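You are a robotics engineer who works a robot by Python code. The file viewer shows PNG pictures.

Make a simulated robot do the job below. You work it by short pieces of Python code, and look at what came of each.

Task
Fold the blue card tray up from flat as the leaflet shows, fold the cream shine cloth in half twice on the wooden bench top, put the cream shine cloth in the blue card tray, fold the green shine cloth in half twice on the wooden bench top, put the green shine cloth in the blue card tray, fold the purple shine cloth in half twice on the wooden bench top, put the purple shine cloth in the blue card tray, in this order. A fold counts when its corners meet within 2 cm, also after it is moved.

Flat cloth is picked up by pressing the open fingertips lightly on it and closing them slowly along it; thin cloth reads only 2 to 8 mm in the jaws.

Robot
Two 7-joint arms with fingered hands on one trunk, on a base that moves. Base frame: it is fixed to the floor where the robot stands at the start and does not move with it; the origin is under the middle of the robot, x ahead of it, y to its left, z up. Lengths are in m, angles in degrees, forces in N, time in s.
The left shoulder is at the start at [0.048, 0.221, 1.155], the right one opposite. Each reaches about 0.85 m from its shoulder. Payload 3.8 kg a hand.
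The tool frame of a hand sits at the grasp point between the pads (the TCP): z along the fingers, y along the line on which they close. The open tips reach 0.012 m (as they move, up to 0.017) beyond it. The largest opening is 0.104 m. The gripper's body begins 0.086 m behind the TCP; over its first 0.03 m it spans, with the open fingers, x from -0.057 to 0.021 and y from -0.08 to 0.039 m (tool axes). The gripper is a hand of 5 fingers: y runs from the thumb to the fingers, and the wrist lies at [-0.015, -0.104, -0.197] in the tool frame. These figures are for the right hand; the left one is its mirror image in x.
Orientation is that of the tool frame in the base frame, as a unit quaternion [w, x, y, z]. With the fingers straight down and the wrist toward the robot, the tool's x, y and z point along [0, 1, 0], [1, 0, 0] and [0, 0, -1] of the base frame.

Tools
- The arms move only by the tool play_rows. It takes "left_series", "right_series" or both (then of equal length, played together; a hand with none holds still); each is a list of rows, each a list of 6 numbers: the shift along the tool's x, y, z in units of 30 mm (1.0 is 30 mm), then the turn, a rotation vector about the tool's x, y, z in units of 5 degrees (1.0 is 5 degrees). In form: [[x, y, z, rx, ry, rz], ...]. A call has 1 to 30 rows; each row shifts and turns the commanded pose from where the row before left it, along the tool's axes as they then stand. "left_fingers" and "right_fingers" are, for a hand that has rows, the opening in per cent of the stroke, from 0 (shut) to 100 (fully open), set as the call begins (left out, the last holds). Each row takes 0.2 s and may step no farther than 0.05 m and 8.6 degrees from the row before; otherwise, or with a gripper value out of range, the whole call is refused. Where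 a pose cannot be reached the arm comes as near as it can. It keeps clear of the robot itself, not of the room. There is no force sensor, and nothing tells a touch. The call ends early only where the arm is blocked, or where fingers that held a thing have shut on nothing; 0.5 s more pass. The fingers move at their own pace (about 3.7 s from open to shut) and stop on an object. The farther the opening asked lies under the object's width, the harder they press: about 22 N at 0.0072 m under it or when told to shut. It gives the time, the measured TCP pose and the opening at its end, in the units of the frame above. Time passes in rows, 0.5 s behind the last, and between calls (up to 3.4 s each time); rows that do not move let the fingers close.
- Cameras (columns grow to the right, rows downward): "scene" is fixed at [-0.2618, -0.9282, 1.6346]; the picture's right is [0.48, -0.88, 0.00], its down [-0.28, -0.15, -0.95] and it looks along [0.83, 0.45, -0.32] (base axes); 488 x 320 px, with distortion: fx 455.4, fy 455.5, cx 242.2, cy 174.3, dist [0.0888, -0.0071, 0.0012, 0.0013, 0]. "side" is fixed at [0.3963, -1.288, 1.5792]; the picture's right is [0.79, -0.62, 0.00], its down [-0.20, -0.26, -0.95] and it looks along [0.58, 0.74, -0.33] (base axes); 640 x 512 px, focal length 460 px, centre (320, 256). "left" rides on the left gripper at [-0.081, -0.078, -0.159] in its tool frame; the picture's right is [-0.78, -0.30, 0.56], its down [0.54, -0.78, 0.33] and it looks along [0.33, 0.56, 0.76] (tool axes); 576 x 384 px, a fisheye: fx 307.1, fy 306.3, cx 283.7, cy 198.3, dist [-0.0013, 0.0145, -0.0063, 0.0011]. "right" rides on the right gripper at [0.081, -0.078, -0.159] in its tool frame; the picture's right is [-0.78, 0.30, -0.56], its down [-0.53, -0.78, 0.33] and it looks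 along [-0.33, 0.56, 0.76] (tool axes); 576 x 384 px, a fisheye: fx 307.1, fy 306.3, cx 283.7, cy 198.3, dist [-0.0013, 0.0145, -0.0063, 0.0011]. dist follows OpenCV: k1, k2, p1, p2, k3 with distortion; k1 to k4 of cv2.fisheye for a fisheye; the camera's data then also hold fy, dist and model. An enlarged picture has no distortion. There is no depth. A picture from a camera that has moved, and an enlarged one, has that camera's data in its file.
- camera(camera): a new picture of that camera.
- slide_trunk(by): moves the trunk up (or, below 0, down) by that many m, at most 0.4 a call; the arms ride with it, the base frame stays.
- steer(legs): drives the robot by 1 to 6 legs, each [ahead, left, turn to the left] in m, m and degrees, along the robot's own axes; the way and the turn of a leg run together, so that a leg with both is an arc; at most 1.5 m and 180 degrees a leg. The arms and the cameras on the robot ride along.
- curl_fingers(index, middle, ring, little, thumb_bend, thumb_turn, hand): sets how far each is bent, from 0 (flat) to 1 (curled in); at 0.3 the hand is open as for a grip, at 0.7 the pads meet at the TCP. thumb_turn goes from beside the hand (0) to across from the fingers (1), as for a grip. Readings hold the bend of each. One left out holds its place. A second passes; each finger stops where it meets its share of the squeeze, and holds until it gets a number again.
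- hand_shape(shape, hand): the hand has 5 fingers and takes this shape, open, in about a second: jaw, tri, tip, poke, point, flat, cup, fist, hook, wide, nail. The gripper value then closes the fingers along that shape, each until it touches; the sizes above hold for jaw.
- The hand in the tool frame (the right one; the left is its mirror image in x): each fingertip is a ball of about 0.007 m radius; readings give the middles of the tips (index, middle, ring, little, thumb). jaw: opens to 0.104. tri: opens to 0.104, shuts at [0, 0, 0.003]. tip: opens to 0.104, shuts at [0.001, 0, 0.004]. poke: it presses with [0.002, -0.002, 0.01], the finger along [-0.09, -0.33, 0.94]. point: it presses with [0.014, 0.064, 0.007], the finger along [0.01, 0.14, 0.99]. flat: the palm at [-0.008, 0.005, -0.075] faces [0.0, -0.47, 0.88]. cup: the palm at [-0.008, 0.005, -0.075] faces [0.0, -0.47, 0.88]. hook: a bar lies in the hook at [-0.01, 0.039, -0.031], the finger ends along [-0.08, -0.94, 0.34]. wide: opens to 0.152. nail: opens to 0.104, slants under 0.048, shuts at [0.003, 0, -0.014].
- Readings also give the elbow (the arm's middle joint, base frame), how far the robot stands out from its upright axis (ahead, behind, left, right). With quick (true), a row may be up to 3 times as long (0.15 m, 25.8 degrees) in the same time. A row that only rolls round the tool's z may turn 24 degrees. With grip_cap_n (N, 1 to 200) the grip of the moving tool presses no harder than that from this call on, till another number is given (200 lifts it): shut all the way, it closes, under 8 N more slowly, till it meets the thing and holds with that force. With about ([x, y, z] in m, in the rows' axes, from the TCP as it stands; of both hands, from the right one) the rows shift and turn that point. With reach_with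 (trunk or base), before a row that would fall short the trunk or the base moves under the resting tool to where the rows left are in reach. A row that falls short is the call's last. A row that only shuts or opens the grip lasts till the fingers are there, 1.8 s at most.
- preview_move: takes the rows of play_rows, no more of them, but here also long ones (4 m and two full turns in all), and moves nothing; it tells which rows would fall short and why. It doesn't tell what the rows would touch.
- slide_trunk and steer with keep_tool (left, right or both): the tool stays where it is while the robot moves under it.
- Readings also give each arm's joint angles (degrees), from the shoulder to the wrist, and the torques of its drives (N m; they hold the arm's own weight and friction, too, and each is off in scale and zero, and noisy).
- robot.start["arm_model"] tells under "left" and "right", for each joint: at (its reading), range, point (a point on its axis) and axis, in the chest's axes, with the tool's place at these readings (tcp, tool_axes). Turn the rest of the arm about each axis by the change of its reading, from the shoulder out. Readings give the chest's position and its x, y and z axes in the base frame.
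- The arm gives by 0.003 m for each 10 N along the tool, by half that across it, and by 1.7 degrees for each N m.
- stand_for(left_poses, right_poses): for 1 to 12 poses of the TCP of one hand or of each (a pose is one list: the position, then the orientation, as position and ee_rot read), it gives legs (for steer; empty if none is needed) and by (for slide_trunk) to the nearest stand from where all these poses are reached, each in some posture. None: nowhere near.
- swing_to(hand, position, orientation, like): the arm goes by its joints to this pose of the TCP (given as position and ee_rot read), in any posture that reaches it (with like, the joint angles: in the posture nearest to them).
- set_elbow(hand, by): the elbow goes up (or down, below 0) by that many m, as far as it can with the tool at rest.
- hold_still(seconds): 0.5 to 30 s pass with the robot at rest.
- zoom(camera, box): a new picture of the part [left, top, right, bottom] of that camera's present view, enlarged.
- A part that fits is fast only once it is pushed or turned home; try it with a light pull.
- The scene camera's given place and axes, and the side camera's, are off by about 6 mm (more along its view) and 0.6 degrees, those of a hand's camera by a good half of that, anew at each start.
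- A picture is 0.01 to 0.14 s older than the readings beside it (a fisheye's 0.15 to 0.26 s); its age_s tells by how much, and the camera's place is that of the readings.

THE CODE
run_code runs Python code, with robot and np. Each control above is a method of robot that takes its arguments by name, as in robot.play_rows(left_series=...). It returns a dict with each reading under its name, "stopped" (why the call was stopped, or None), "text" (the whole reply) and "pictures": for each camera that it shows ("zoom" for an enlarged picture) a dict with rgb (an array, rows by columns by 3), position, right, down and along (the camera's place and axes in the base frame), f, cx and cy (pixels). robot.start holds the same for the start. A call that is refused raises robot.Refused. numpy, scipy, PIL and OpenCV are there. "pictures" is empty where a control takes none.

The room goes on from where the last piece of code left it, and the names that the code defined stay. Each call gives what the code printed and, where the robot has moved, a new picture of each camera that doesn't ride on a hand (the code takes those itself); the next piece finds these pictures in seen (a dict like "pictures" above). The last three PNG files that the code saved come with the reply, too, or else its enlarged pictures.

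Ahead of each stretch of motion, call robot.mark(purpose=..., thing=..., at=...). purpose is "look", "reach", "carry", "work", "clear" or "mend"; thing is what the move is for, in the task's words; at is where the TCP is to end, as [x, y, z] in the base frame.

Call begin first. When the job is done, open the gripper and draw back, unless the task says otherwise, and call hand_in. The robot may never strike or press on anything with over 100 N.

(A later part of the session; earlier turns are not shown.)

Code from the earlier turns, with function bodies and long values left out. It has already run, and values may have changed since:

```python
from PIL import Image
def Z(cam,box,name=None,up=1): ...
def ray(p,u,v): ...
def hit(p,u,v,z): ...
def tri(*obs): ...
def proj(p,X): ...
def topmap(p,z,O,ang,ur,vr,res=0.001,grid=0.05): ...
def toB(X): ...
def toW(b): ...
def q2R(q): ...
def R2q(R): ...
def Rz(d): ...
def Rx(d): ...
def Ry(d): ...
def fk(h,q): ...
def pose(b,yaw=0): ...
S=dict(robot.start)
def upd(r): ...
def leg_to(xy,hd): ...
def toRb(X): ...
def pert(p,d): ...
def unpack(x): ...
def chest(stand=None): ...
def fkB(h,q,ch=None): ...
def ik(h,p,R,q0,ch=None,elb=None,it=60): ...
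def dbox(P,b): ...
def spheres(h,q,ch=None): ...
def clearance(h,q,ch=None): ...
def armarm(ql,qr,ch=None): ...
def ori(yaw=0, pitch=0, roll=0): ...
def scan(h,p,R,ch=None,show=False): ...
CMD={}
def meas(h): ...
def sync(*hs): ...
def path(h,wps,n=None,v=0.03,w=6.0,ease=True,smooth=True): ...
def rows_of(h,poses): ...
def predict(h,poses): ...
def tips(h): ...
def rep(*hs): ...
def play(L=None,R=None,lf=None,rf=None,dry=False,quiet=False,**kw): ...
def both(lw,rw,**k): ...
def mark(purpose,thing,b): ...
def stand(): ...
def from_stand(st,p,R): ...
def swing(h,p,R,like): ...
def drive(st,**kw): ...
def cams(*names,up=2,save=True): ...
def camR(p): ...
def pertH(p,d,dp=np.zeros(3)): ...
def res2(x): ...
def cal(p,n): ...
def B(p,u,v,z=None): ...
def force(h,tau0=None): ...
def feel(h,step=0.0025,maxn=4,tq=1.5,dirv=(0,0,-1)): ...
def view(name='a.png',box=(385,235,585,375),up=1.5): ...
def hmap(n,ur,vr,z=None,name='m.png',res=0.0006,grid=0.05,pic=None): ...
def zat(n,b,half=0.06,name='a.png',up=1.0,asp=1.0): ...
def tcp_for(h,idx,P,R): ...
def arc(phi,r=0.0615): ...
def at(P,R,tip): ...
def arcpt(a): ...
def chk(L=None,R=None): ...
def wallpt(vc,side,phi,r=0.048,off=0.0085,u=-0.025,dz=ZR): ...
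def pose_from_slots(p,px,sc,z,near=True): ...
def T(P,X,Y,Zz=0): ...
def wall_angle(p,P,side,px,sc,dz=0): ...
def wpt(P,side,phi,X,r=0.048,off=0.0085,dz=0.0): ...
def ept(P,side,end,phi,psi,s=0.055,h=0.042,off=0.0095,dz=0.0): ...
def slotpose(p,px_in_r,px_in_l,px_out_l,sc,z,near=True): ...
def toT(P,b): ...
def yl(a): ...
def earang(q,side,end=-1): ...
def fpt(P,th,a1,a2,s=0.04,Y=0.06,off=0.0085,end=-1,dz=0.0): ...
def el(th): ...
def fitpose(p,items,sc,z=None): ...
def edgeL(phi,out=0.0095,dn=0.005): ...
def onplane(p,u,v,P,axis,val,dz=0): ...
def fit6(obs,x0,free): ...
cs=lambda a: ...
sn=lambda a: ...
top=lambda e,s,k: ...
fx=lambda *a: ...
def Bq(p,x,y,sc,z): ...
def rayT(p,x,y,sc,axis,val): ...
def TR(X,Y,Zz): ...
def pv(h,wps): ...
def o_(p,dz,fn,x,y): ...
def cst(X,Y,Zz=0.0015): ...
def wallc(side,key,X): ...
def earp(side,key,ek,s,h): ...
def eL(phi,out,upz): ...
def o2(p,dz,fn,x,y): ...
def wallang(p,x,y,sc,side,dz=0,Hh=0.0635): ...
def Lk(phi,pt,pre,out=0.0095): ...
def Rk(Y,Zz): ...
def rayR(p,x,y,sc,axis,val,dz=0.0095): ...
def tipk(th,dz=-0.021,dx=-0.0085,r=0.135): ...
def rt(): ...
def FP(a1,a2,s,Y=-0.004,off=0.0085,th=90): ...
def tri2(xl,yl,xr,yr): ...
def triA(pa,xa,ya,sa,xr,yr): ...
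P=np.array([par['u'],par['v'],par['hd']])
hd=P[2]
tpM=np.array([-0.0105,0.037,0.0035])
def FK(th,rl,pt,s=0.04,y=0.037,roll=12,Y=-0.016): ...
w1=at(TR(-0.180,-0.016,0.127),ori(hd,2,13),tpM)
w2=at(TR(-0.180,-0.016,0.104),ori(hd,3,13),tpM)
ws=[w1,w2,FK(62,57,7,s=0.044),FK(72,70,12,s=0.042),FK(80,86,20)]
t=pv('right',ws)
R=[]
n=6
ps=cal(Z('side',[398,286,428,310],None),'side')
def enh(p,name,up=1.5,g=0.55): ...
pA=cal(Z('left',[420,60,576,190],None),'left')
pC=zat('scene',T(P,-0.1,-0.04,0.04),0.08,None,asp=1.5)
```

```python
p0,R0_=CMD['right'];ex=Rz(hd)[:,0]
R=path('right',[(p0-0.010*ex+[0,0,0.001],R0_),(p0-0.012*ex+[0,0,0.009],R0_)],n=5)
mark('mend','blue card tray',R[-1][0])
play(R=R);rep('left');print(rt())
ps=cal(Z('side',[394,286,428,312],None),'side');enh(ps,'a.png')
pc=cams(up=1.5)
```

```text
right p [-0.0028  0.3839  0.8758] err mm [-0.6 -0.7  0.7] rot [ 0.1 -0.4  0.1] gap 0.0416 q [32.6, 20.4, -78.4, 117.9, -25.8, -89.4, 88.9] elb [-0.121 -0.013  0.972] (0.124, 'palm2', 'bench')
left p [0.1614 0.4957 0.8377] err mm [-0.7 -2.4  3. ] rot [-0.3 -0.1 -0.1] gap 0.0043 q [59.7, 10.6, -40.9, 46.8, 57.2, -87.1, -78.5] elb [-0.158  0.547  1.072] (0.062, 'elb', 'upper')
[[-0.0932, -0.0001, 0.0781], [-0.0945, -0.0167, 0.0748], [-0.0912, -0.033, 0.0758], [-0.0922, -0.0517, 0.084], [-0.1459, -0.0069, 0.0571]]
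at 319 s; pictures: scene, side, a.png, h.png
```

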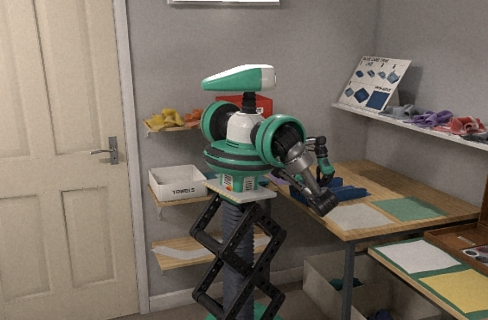

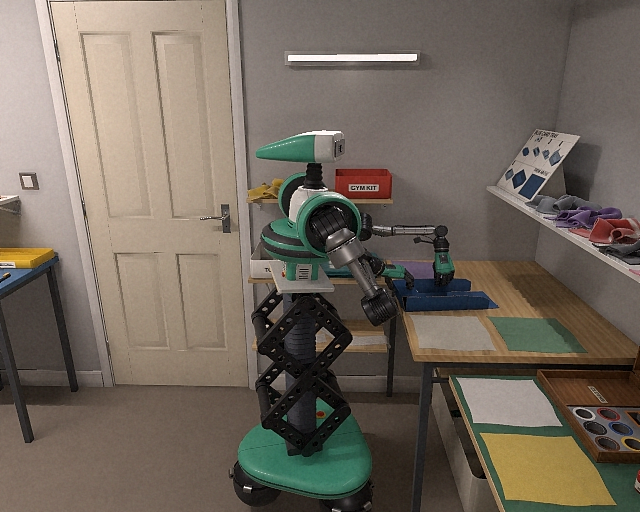

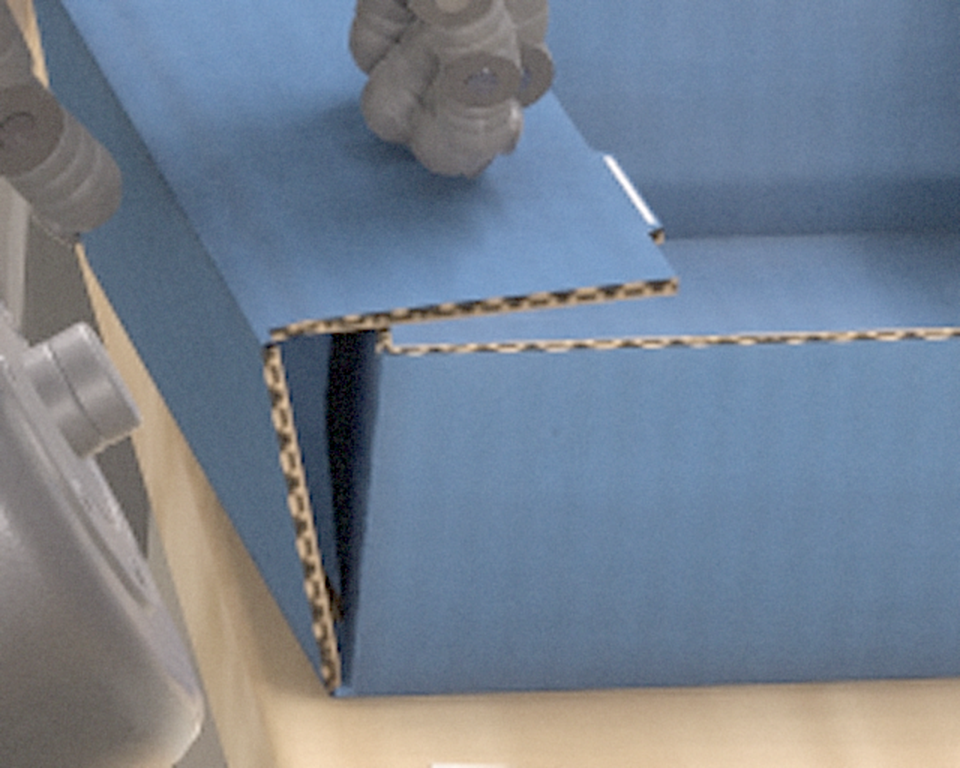

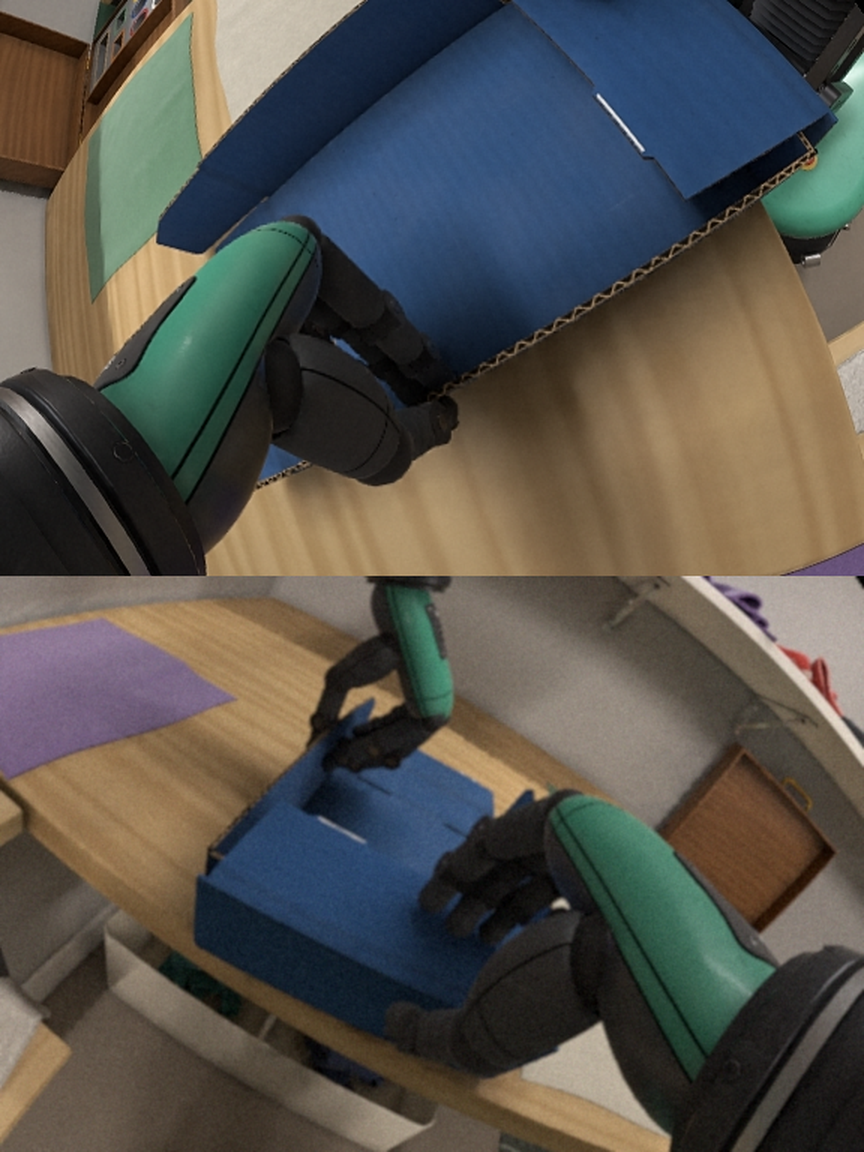

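```python
p0,R0_=CMD['right']
R=path('right',[(p0+0.0135*ex+[0,0,0.0005],R0_)],n=4)
mark('work','blue card tray',R[-1][0])
play(R=R);rep('left');print(rt())
ps=cal(Z('side',[394,286,428,312],None),'side');enh(ps,'a.png')
pA=cal(Z('left',[420,60,576,190],None),'left');enh(pA,'b.png',1.2)
```

```text
right p [0.009  0.3847 0.875 ] err mm [-2.3 -1.4 -0.6] rot [-0.   0.1 -0.1] gap 0.0419 q [34.0, 20.7, -77.7, 116.8, -23.8, -88.3, 89.1] elb [-0.115 -0.014  0.976] (0.123, 'palm2', 'bench')
left p [0.1614 0.4972 0.8376] err mm [-0.6 -0.9  2.9] rot [-0.3 -0.1 -0.1] gap 0.0043 q [59.7, 10.6, -40.9, 46.6, 57.2, -87.1, -78.6] elb [-0.158  0.548  1.073] (0.062, 'elb', 'upper')
[[-0.0814, -0.0007, 0.0771], [-0.0802, -0.0166, 0.0745], [-0.0795, -0.0336, 0.0748], [-0.0805, -0.0523, 0.083], [-0.1342, -0.0073, 0.0565]]
at 320 s; pictures: scene, side, a.png, b.png
```

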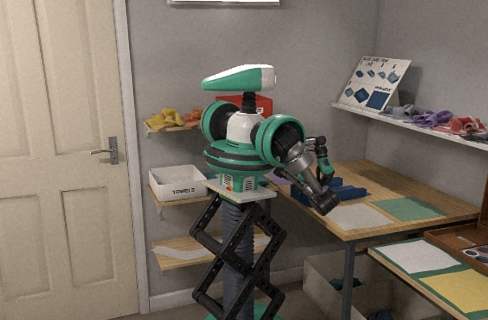

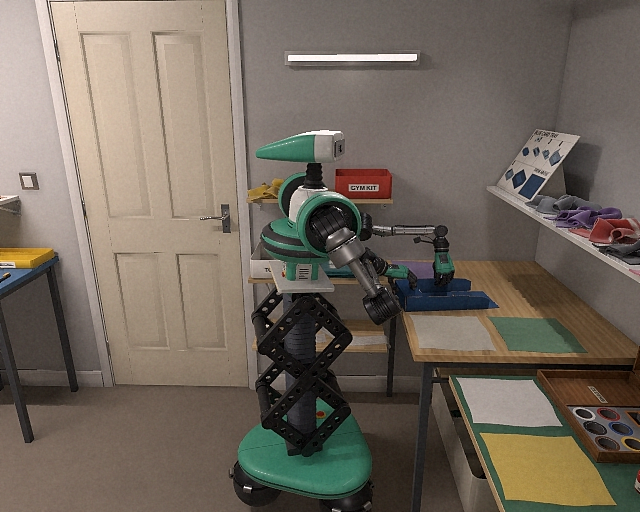

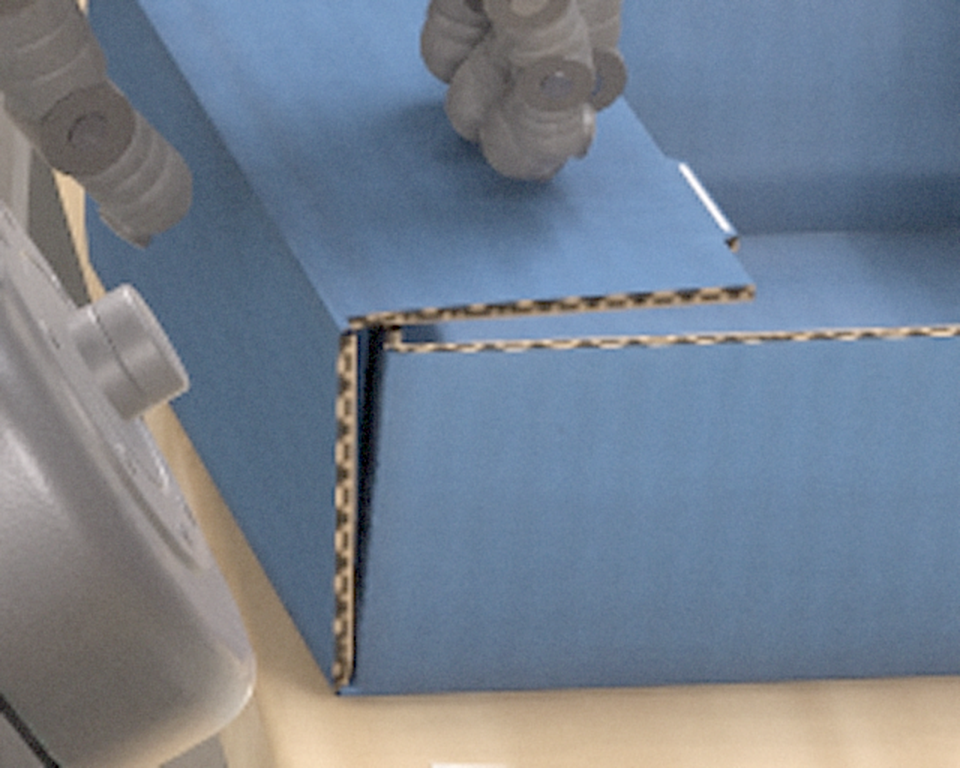

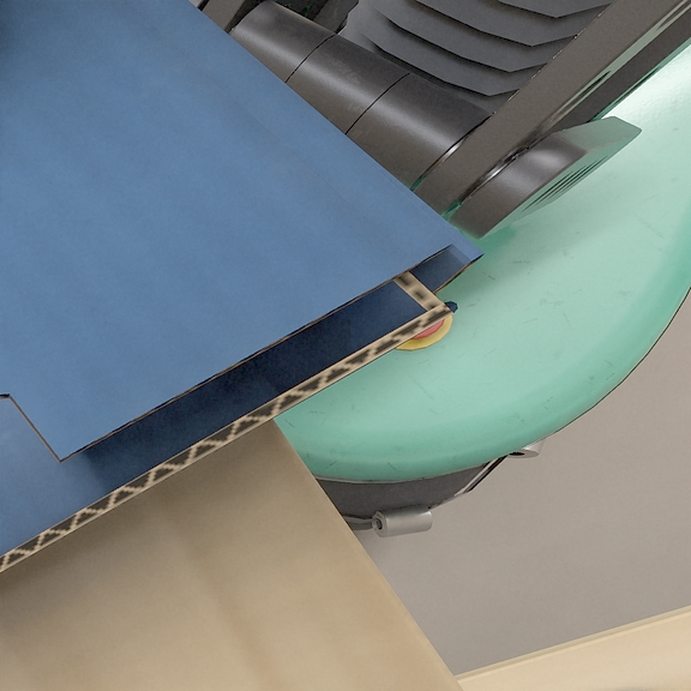

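```python
p0,R0_=CMD['right'];pl0=CMD['left']
play(L=[pl0],lf=0,grip_cap_n=22,quiet=True)
R=path('right',[(p0+[0,0,-0.014],R0_)],n=4)
mark('work','blue card tray',R[-1][0])
play(R=R);print(rt())
ps=cal(Z('side',[394,286,428,312],None),'side');enh(ps,'a.png')
p0,R0_=CMD['right']
play(R=path('right',[(p0-0.013*ex+[0,0,-0.001],R0_)],n=4));rep('left');print(rt())
ps=cal(Z('side',[394,286,428,312],None),'side');enh(ps,'b.png')
pA=cal(Z('left',[420,60,576,190],None),'left');enh(pA,'c.png',1.2)
```

```text
right p [0.0097 0.3852 0.8628] err mm [-1.5 -0.9  1.2] rot [ 0.1 -0.2 -0. ] gap 0.0422 q [33.2, 20.8, -78.3, 115.0, -25.1, -86.7, 90.4] elb [-0.118 -0.015  0.974] (0.109, 'palm2', 'bench')
[[-0.0806, -0.0003, 0.065], [-0.077, -0.0161, 0.0623], [-0.0787, -0.0331, 0.0627], [-0.0797, -0.0519, 0.0709], [-0.1333, -0.0069, 0.0441]]
right p [-0.0007  0.3835  0.8617] err mm [ 1.  -1.1  1.1] rot [ 0.  -0.4 -0.1] gap 0.0432 q [32.2, 20.7, -79.1, 116.0, -26.7, -87.7, 90.6] elb [-0.123 -0.015  0.971] (0.11, 'palm2', 'bench')
left p [0.1629 0.4964 0.8383] err mm [ 0.9 -1.7  3.6] rot [-0.6 -0.4 -0.1] gap 0.0 q [59.8, 10.6, -40.7, 46.6, 57.4, -87.0, -78.7] elb [-0.158  0.547  1.073] (0.061, 'elb', 'upper')
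[[-0.0912, -0.0009, 0.064], [-0.0878, -0.018, 0.0621], [-0.0893, -0.0337, 0.0618], [-0.0904, -0.0525, 0.0699], [-0.1438, -0.0075, 0.0429]]
at 323 s; pictures: scene, side, a.png, b.png, c.png
```

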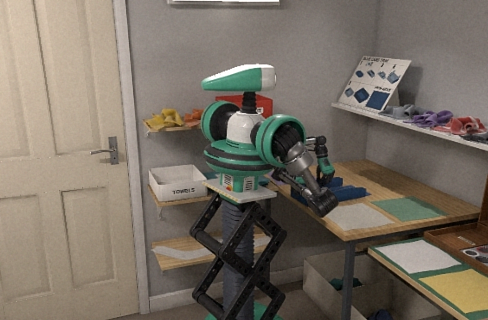

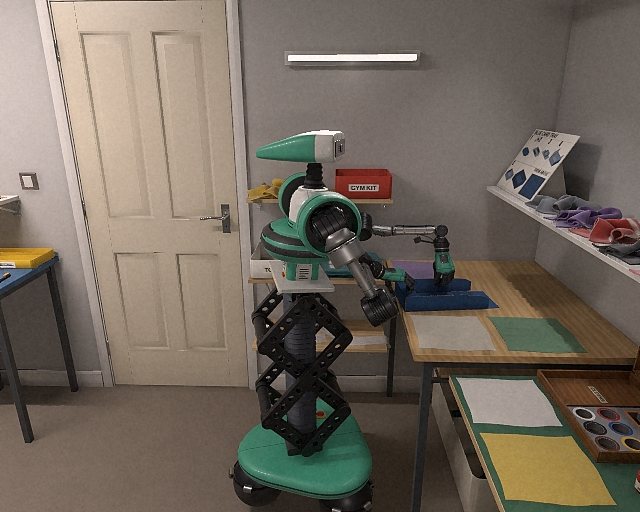

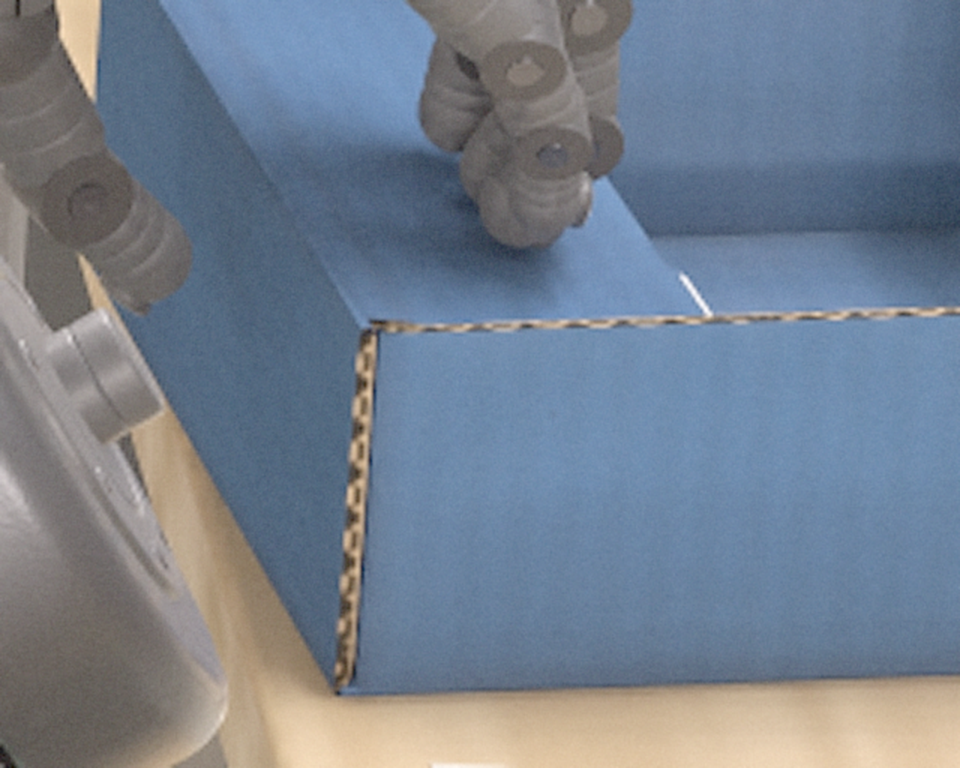

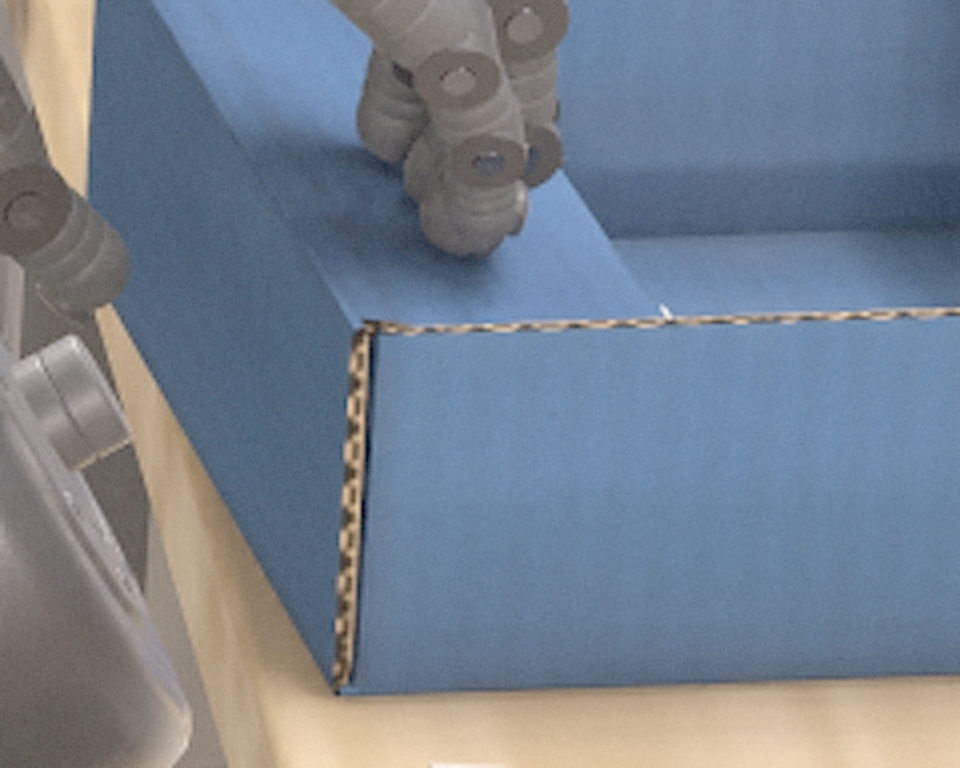

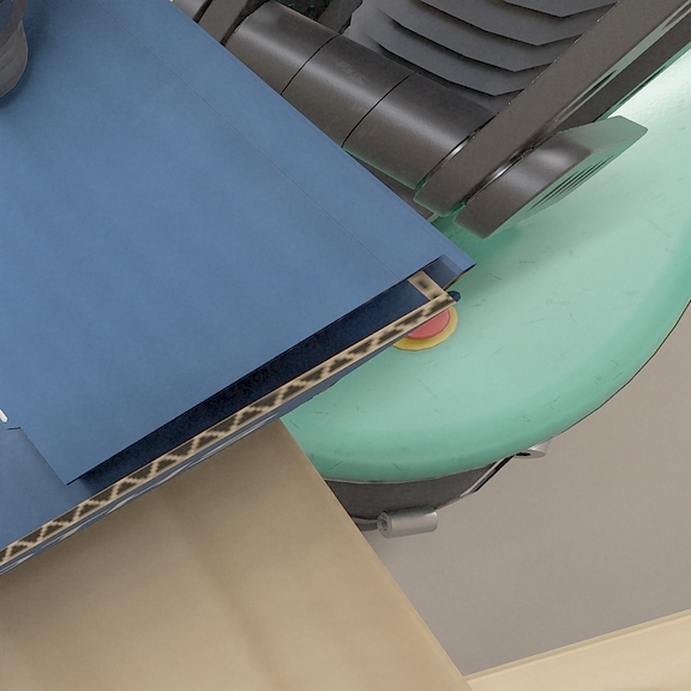

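```python
tpM=np.array([-0.0105,0.029,0.0035])
def MK(X,Zz,pt,y=0.029,roll=12,Y=-0.016): return at(TR(X,Y,Zz),ori(hd,pt,roll),(-0.0105,y,0.0035))
R=path('right',[MK(-0.078,0.054,18),MK(-0.077,0.046,14),MK(-0.078,0.038,10)],n=6)
mark('work','blue card tray',R[-1][0])
play(R=R);rep('left');print(rt())
ps=cal(Z('side',[388,278,436,314],None),'side');enh(ps,'b.png')
pA=cal(Z('left',[340,0,576,190],None),'left');enh(pA,'c.png',1.6)
pc=cams(up=1.5)
```

```text
right p [0.0093 0.385  0.8447] err mm [-0.3 -0.9  0.7] rot [ 0.2 -0.3  0. ] gap 0.0419 q [33.3, 20.3, -73.2, 113.5, -12.1, -85.7, 87.4] elb [-0.116 -0.012  0.975] (0.095, 'palm2', 'bench')
left p [0.1628 0.4964 0.8383] err mm [ 0.7 -1.7  3.6] rot [-0.6 -0.4 -0.1] gap 0.0 q [59.8, 10.6, -40.7, 46.6, 57.4, -87.0, -78.7] elb [-0.158  0.547  1.073] (0.062, 'elb', 'upper')
[[-0.0801, -0.0005, 0.0417], [-0.0791, -0.0178, 0.0379], [-0.0786, -0.0333, 0.0391], [-0.0781, -0.0521, 0.0472], [-0.1358, -0.0071, 0.0312]]
at 325 s; pictures: scene, side, b.png, c.png, h.png
```

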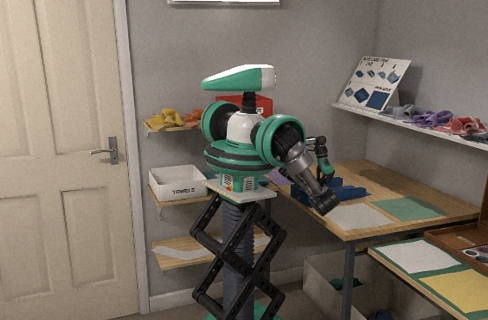

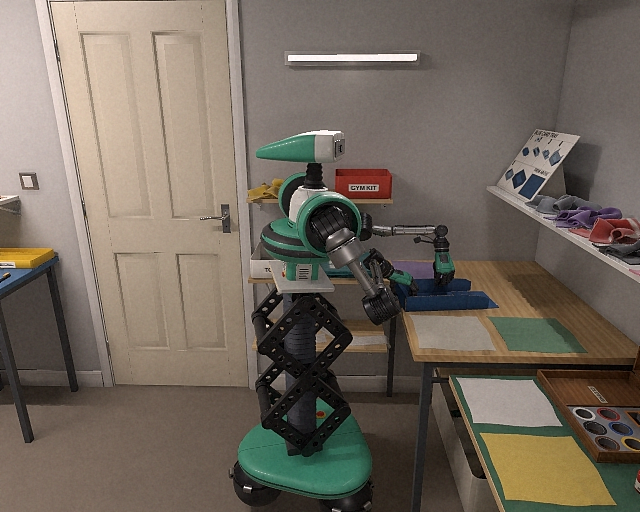

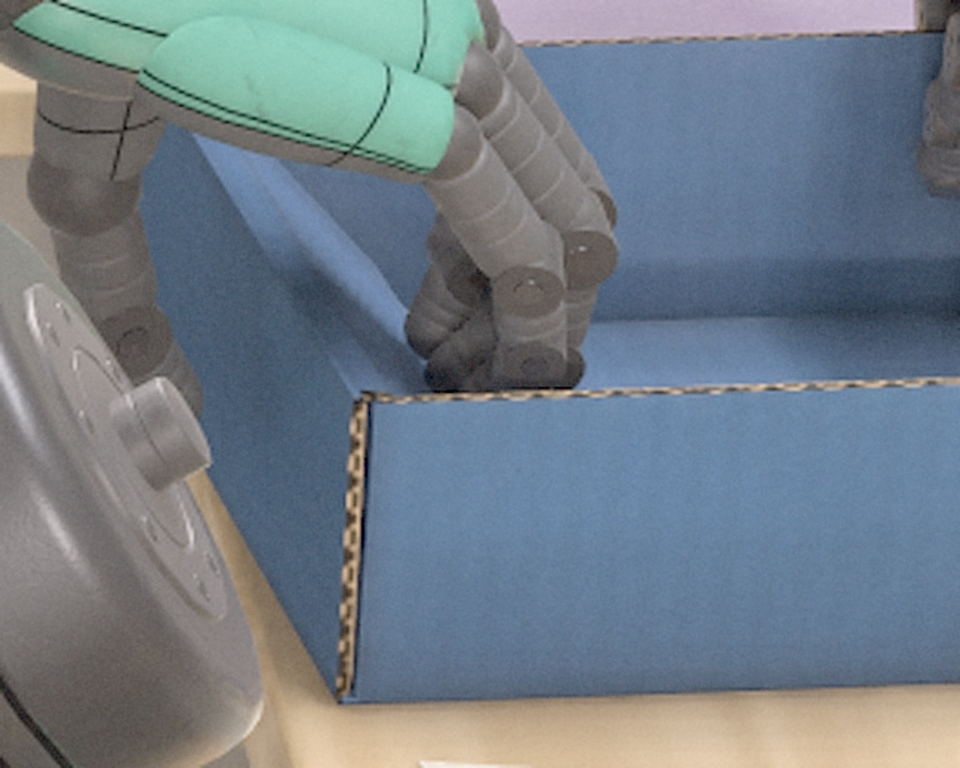

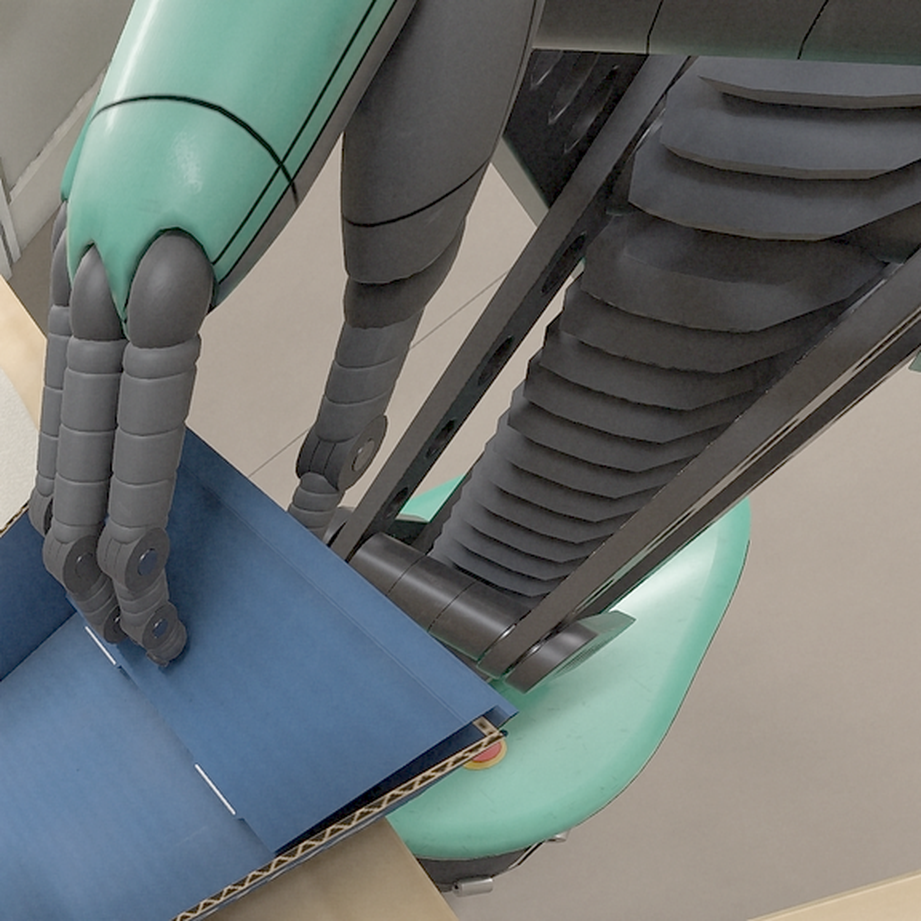

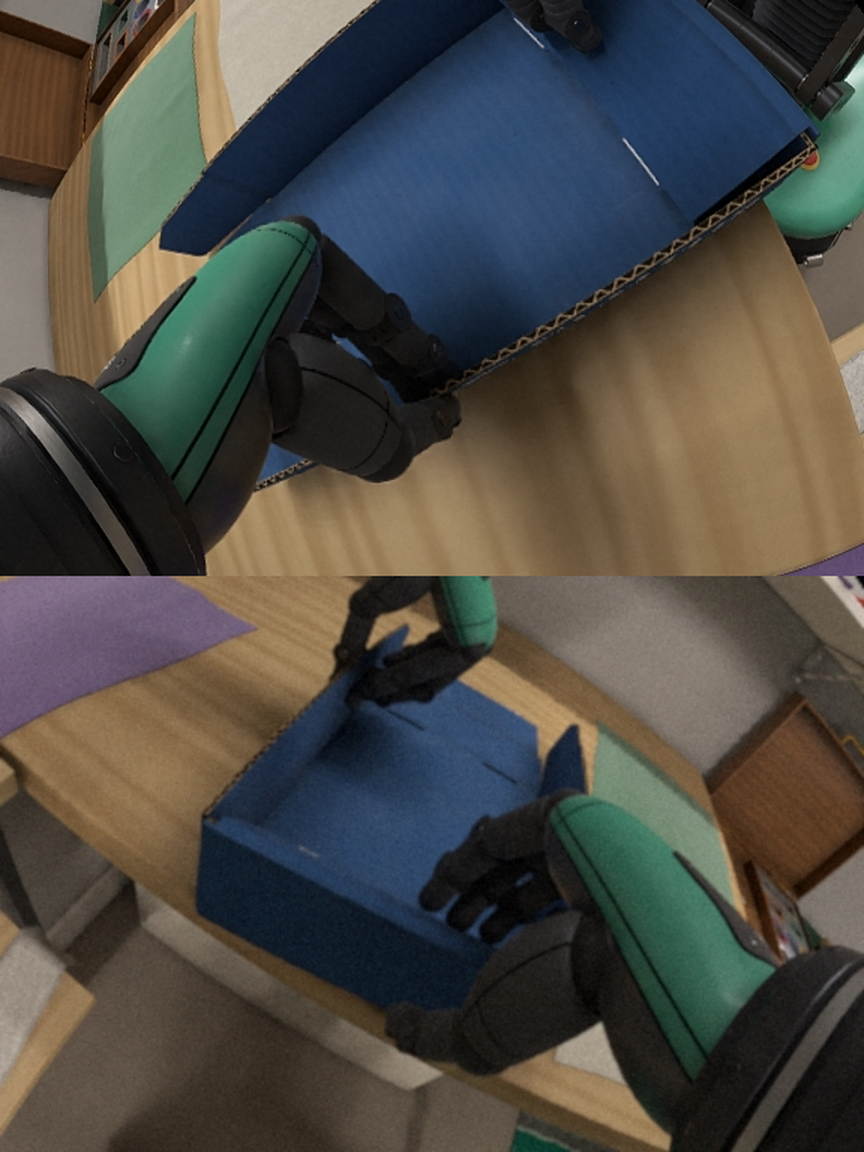

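```python
R=[];n=8
for i in range(1,n+1):
    y=max(0.029-0.0142*max(0,i*0.2-0.1),0.0125);f=min(1,i/6)
    R.append(at(TR(-0.134+0.004*f,-0.006,0.031-0.004*f),ori(hd,10-9*f,12-4*f),(0,-y,0.003)))
if chk(None,R):
    mark('work','blue card tray',R[-1][0])
    play(R=R,rf=0,grip_cap_n=22);rep('left');print(rt(),S['right_bend'])
    ps=cal(Z('side',[388,278,436,314],None),'side');enh(ps,'b.png')
    pA=cal(Z('left',[340,0,576,190],None),'left');enh(pA,'c.png',1.6)
    pc=cams(up=1.5)
```

```text
chk right err 0.0 (0.088, 'palm2', 'bench') [ 34.  17. -70. 110.  -2. -91.  82.] [-0.114  0.006  0.975]
 armarm (0.028, 'elb', 'cam')
right p [-0.0012  0.3838  0.8352] err mm [-0.8 -1.1 -0.5] rot [ 0.1 -0.3  0.2] gap 0.0205 q [33.9, 16.9, -69.9, 110.7, -2.6, -90.8, 82.2] elb [-0.115  0.005  0.974] (0.088, 'palm2', 'bench')
left p [0.1626 0.4963 0.8382] err mm [ 0.6 -1.9  3.5] rot [-0.6 -0.4 -0.1] gap 0.0 q [59.8, 10.6, -40.7, 46.6, 57.4, -87.0, -78.7] elb [-0.158  0.547  1.073] (0.062, 'elb', 'upper')
[[-0.0908, -0.0006, 0.0271], [-0.0902, -0.0182, 0.0246], [-0.0903, -0.0342, 0.0261], [-0.0948, -0.0516, 0.0358], [-0.125, -0.0073, 0.0268]] [0.55, 0.54, 0.54, 0.59, 0.72, 1.0]
at 327 s; pictures: scene, side, b.png, c.png, h.png
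```

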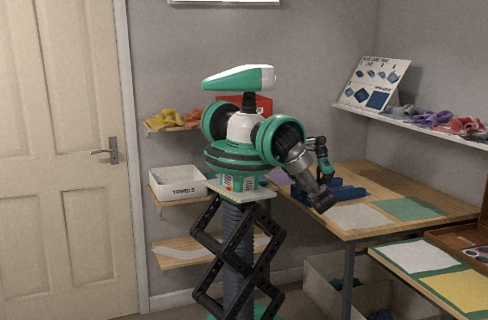

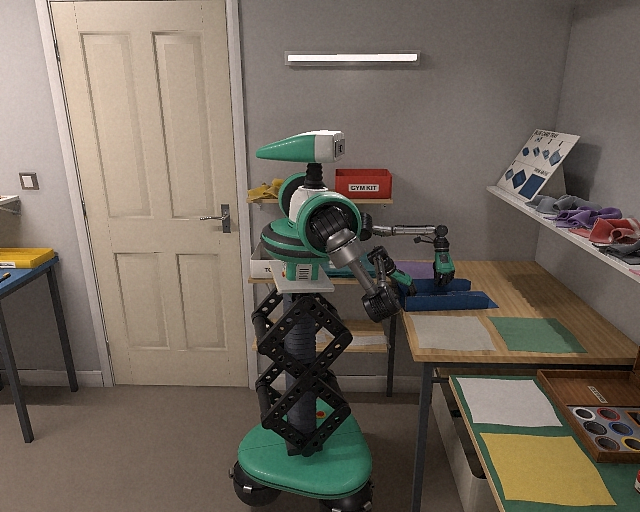

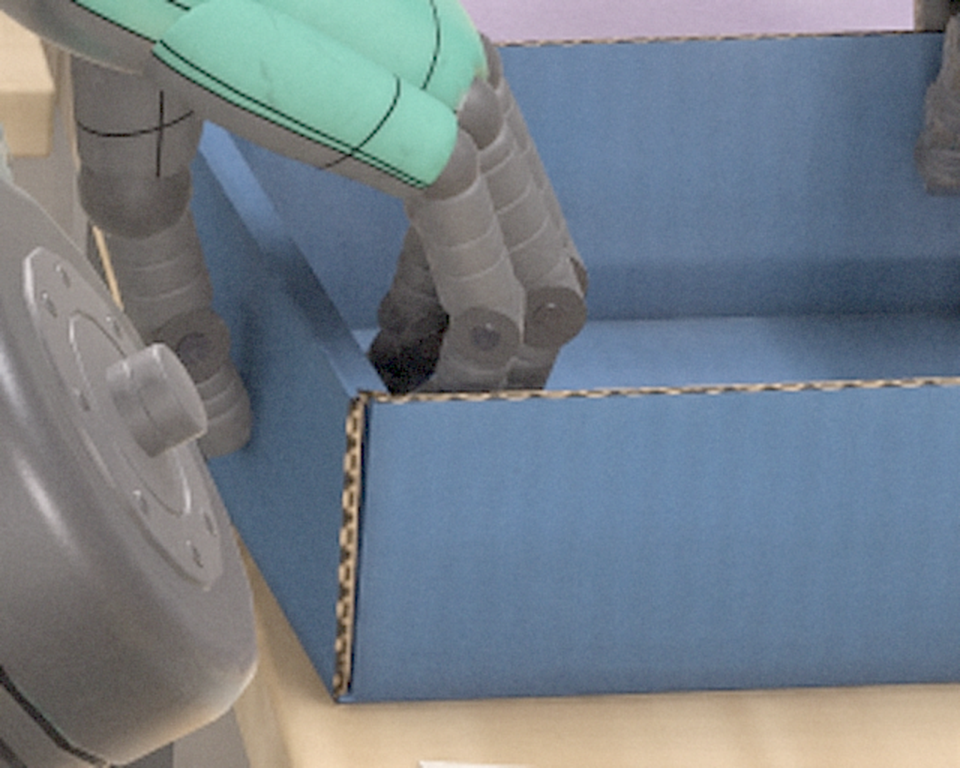

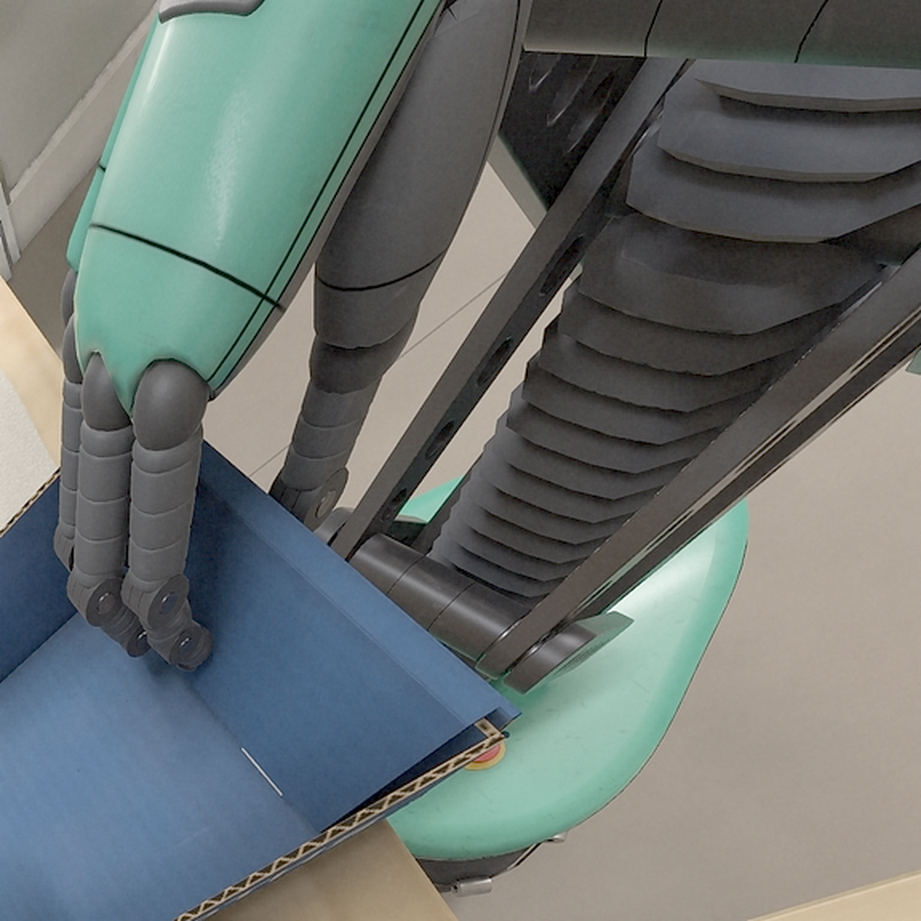

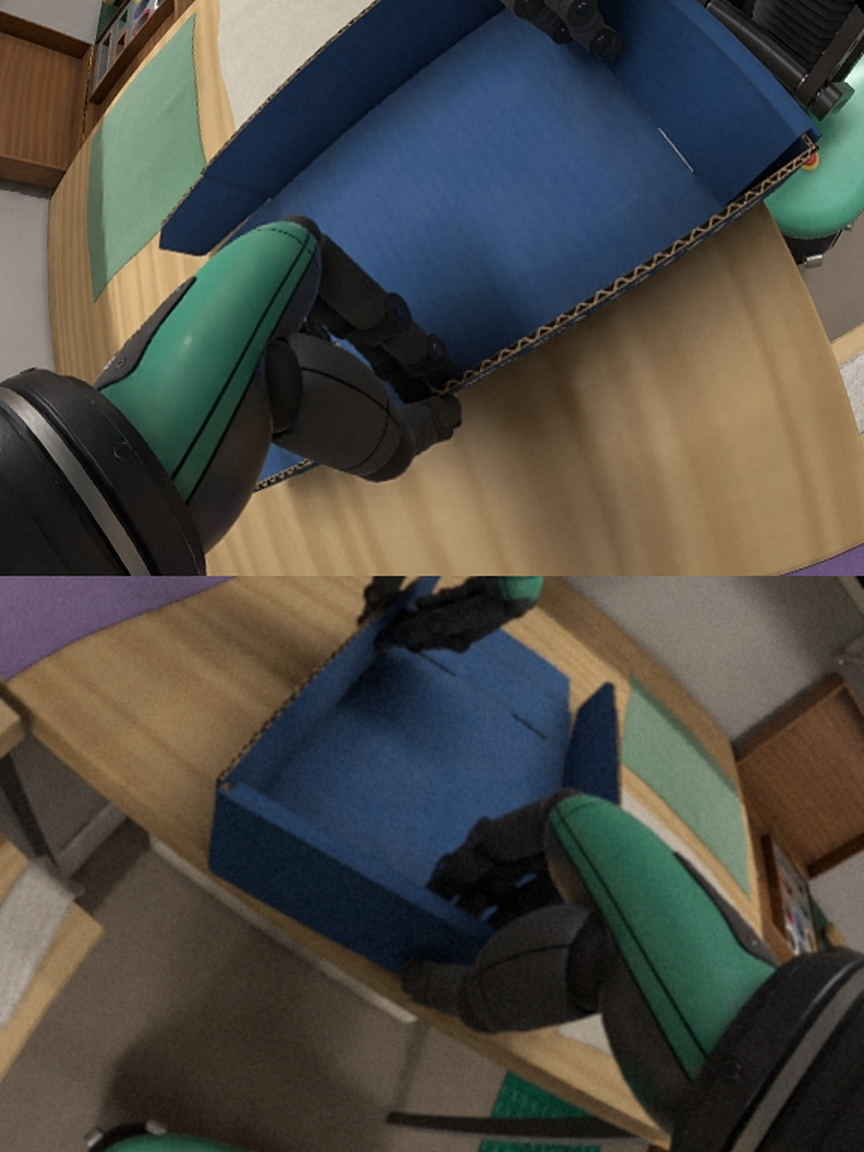

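```python
p0,R0_=CMD['right'];pn=p0+0.007*ex
play(R=path('right',[(pn,R0_)],n=2)+[(pn,R0_)]*5,rf=0);rep('left');print(rt(),S['right_bend'])
ps=cal(Z('side',[388,278,436,314],None),'side');enh(ps,'b.png')
pA=cal(Z('left',[340,0,576,190],None),'left');enh(pA,'c.png',1.6)
```

```text
right p [0.0024 0.3848 0.8348] err mm [-4.2 -0.8 -0.9] rot [-0.  -0.1  0.3] gap 0.0218 q [34.1, 16.8, -69.5, 110.1, -2.0, -90.3, 81.8] elb [-0.114  0.006  0.975] (0.087, 'palm2', 'bench')
left p [0.1627 0.4979 0.8382] err mm [ 0.6 -0.2  3.5] rot [-0.4 -0.3 -0. ] gap 0.0 q [59.9, 10.6, -40.8, 46.3, 57.2, -86.9, -78.8] elb [-0.157  0.548  1.074] (0.061, 'elb', 'upper')
[[-0.0903, -0.0004, 0.0278], [-0.0886, -0.0168, 0.0247], [-0.0885, -0.0345, 0.0258], [-0.091, -0.0509, 0.0354], [-0.1221, -0.007, 0.027]] [0.57, 0.56, 0.56, 0.6, 0.7, 1.0]
at 328 s; pictures: scene, side, b.png, c.png
```

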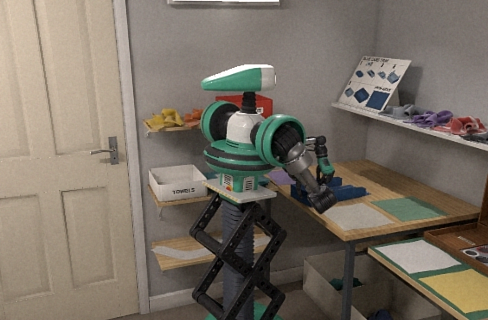

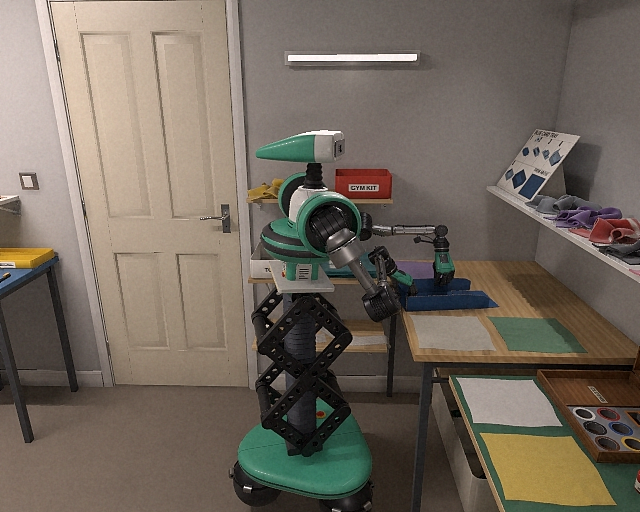

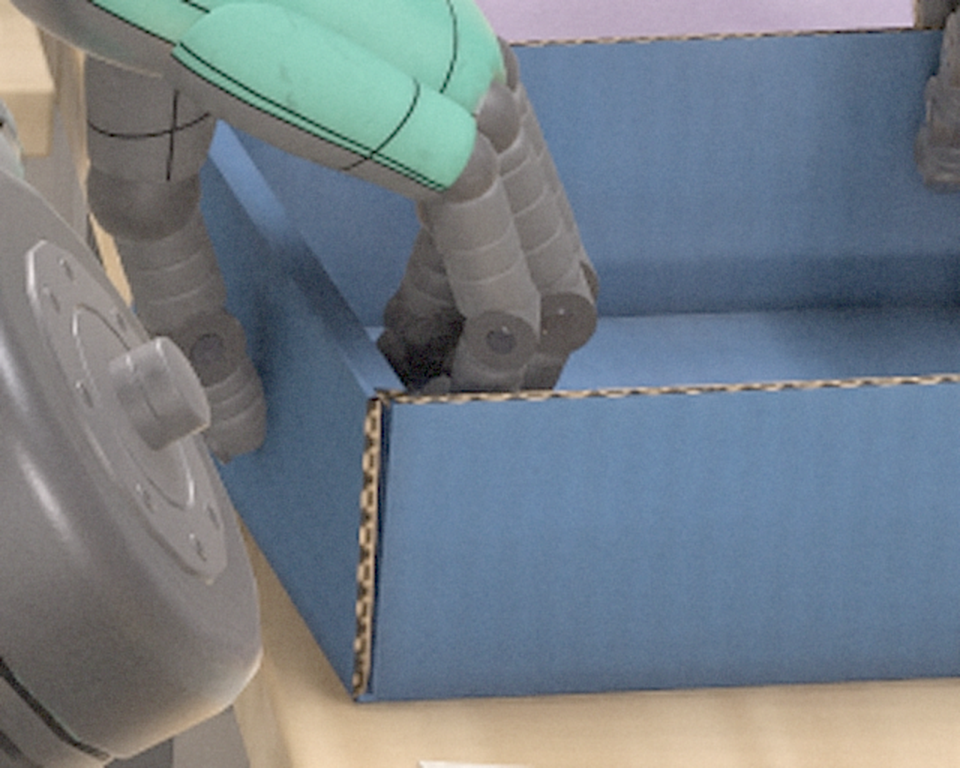

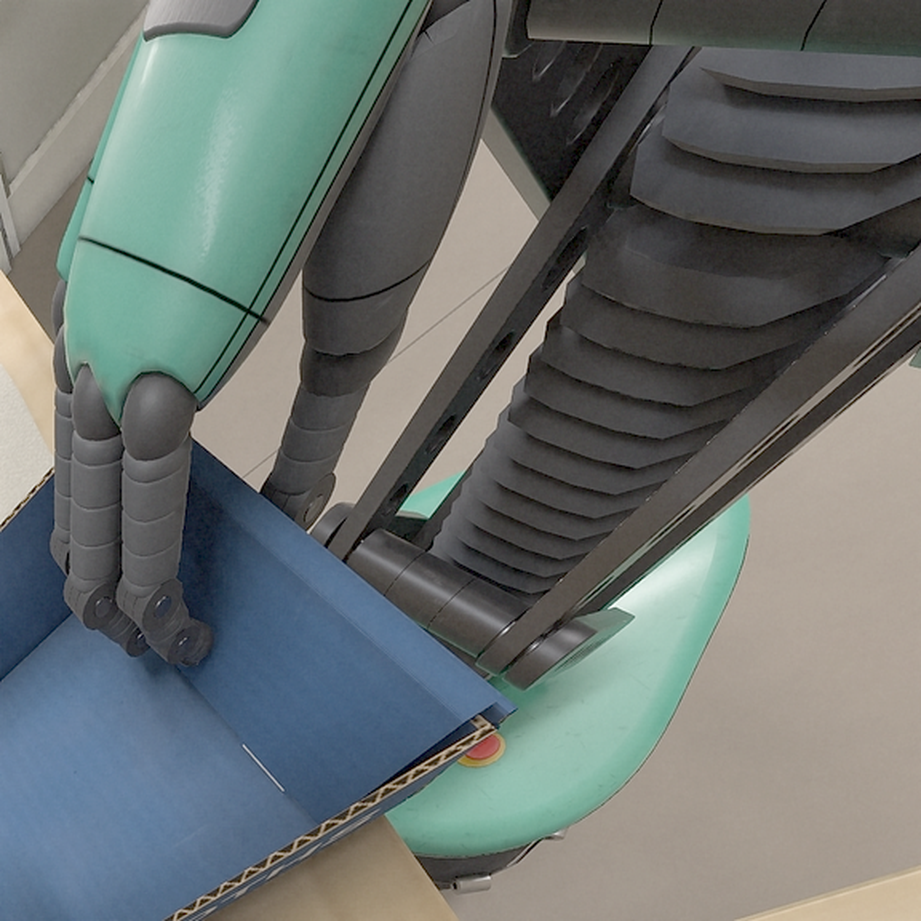

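```python
pA=cal(Z('left',[420,60,510,150],None),'left');enh(pA,'a.png',1.6,0.5)
pB=cal(Z('left',[490,50,570,130],None),'left');enh(pB,'b.png',1.4,0.5)
pC=cal(Z('right',[130,100,330,300],None),'right');enh(pC,'c.png',1.4,0.5)
print(S['text'][:1500])
```

```text
time: 328.3
left_position: [1.899, -0.192, 0.8382]
left_ee_rot: [-0.144, 0.946, -0.287, 0.048]
left_finger_gap: 0.0
left_shape: jaw
left_bend: [0.71, 0.72, 0.72, 0.72, 0.63, 1.0]
left_fingertips: [[-0.0074, -0.0006, 0.0031], [0.0103, 0.0003, 0.0023], [0.0267, -0.0006, -0.0019], [0.042, 0.0018, -0.0122], [0.0, -0.0146, 0.003]]
left_joint angles: [59.9, 10.6, -40.8, 46.3, 57.2, -86.9, -78.8]
left_joint torques: [13.45, -1.13, 0.28, 4.12, 0.21, -0.86, -0.11]
left_elbow: [1.69, 0.0551, 1.0739]
right_position: [1.7038, -0.1726, 0.8348]
right_ee_rot: [-0.024, 0.881, 0.468, 0.066]
right_finger_gap: 0.0218
right_shape: jaw
right_bend: [0.57, 0.56, 0.56, 0.6, 0.7, 1.0]
right_fingertips: [[0.0058, 0.0245, 0.0028], [-0.0108, 0.026, 0.0036], [-0.0282, 0.0261, 0.0001], [-0.0431, 0.0236, -0.0117], [-0.0005, -0.0073, 0.0021]]
right_joint angles: [34.1, 16.8, -69.5, 110.1, -2.0, -90.3, 81.8]
right_joint torques: [11.79, -2.05, 6.04, 4.35, -1.52, 0.47, 0.22]
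right_elbow: [1.3678, -0.3831, 0.9749]
right joints allow a turn about the tool's z of: [50.0, -250.0]
trunk travel left (down, up): [-0.293, 0.164]
robot x, y, heading: [1.3231, -0.0499, -25.9]
stands out: [0.65, 0.37, 0.35, 0.34]
chest position: [1.3143, -0.048, 1.221]
chest axes: [[0.899, -0.4322, -0.0712], [0.4333, 0.9012, 0.0002], [0.0641, -0.031, 0.9975]]
at 328 s; pictures: a.png, b.png, c.png
```

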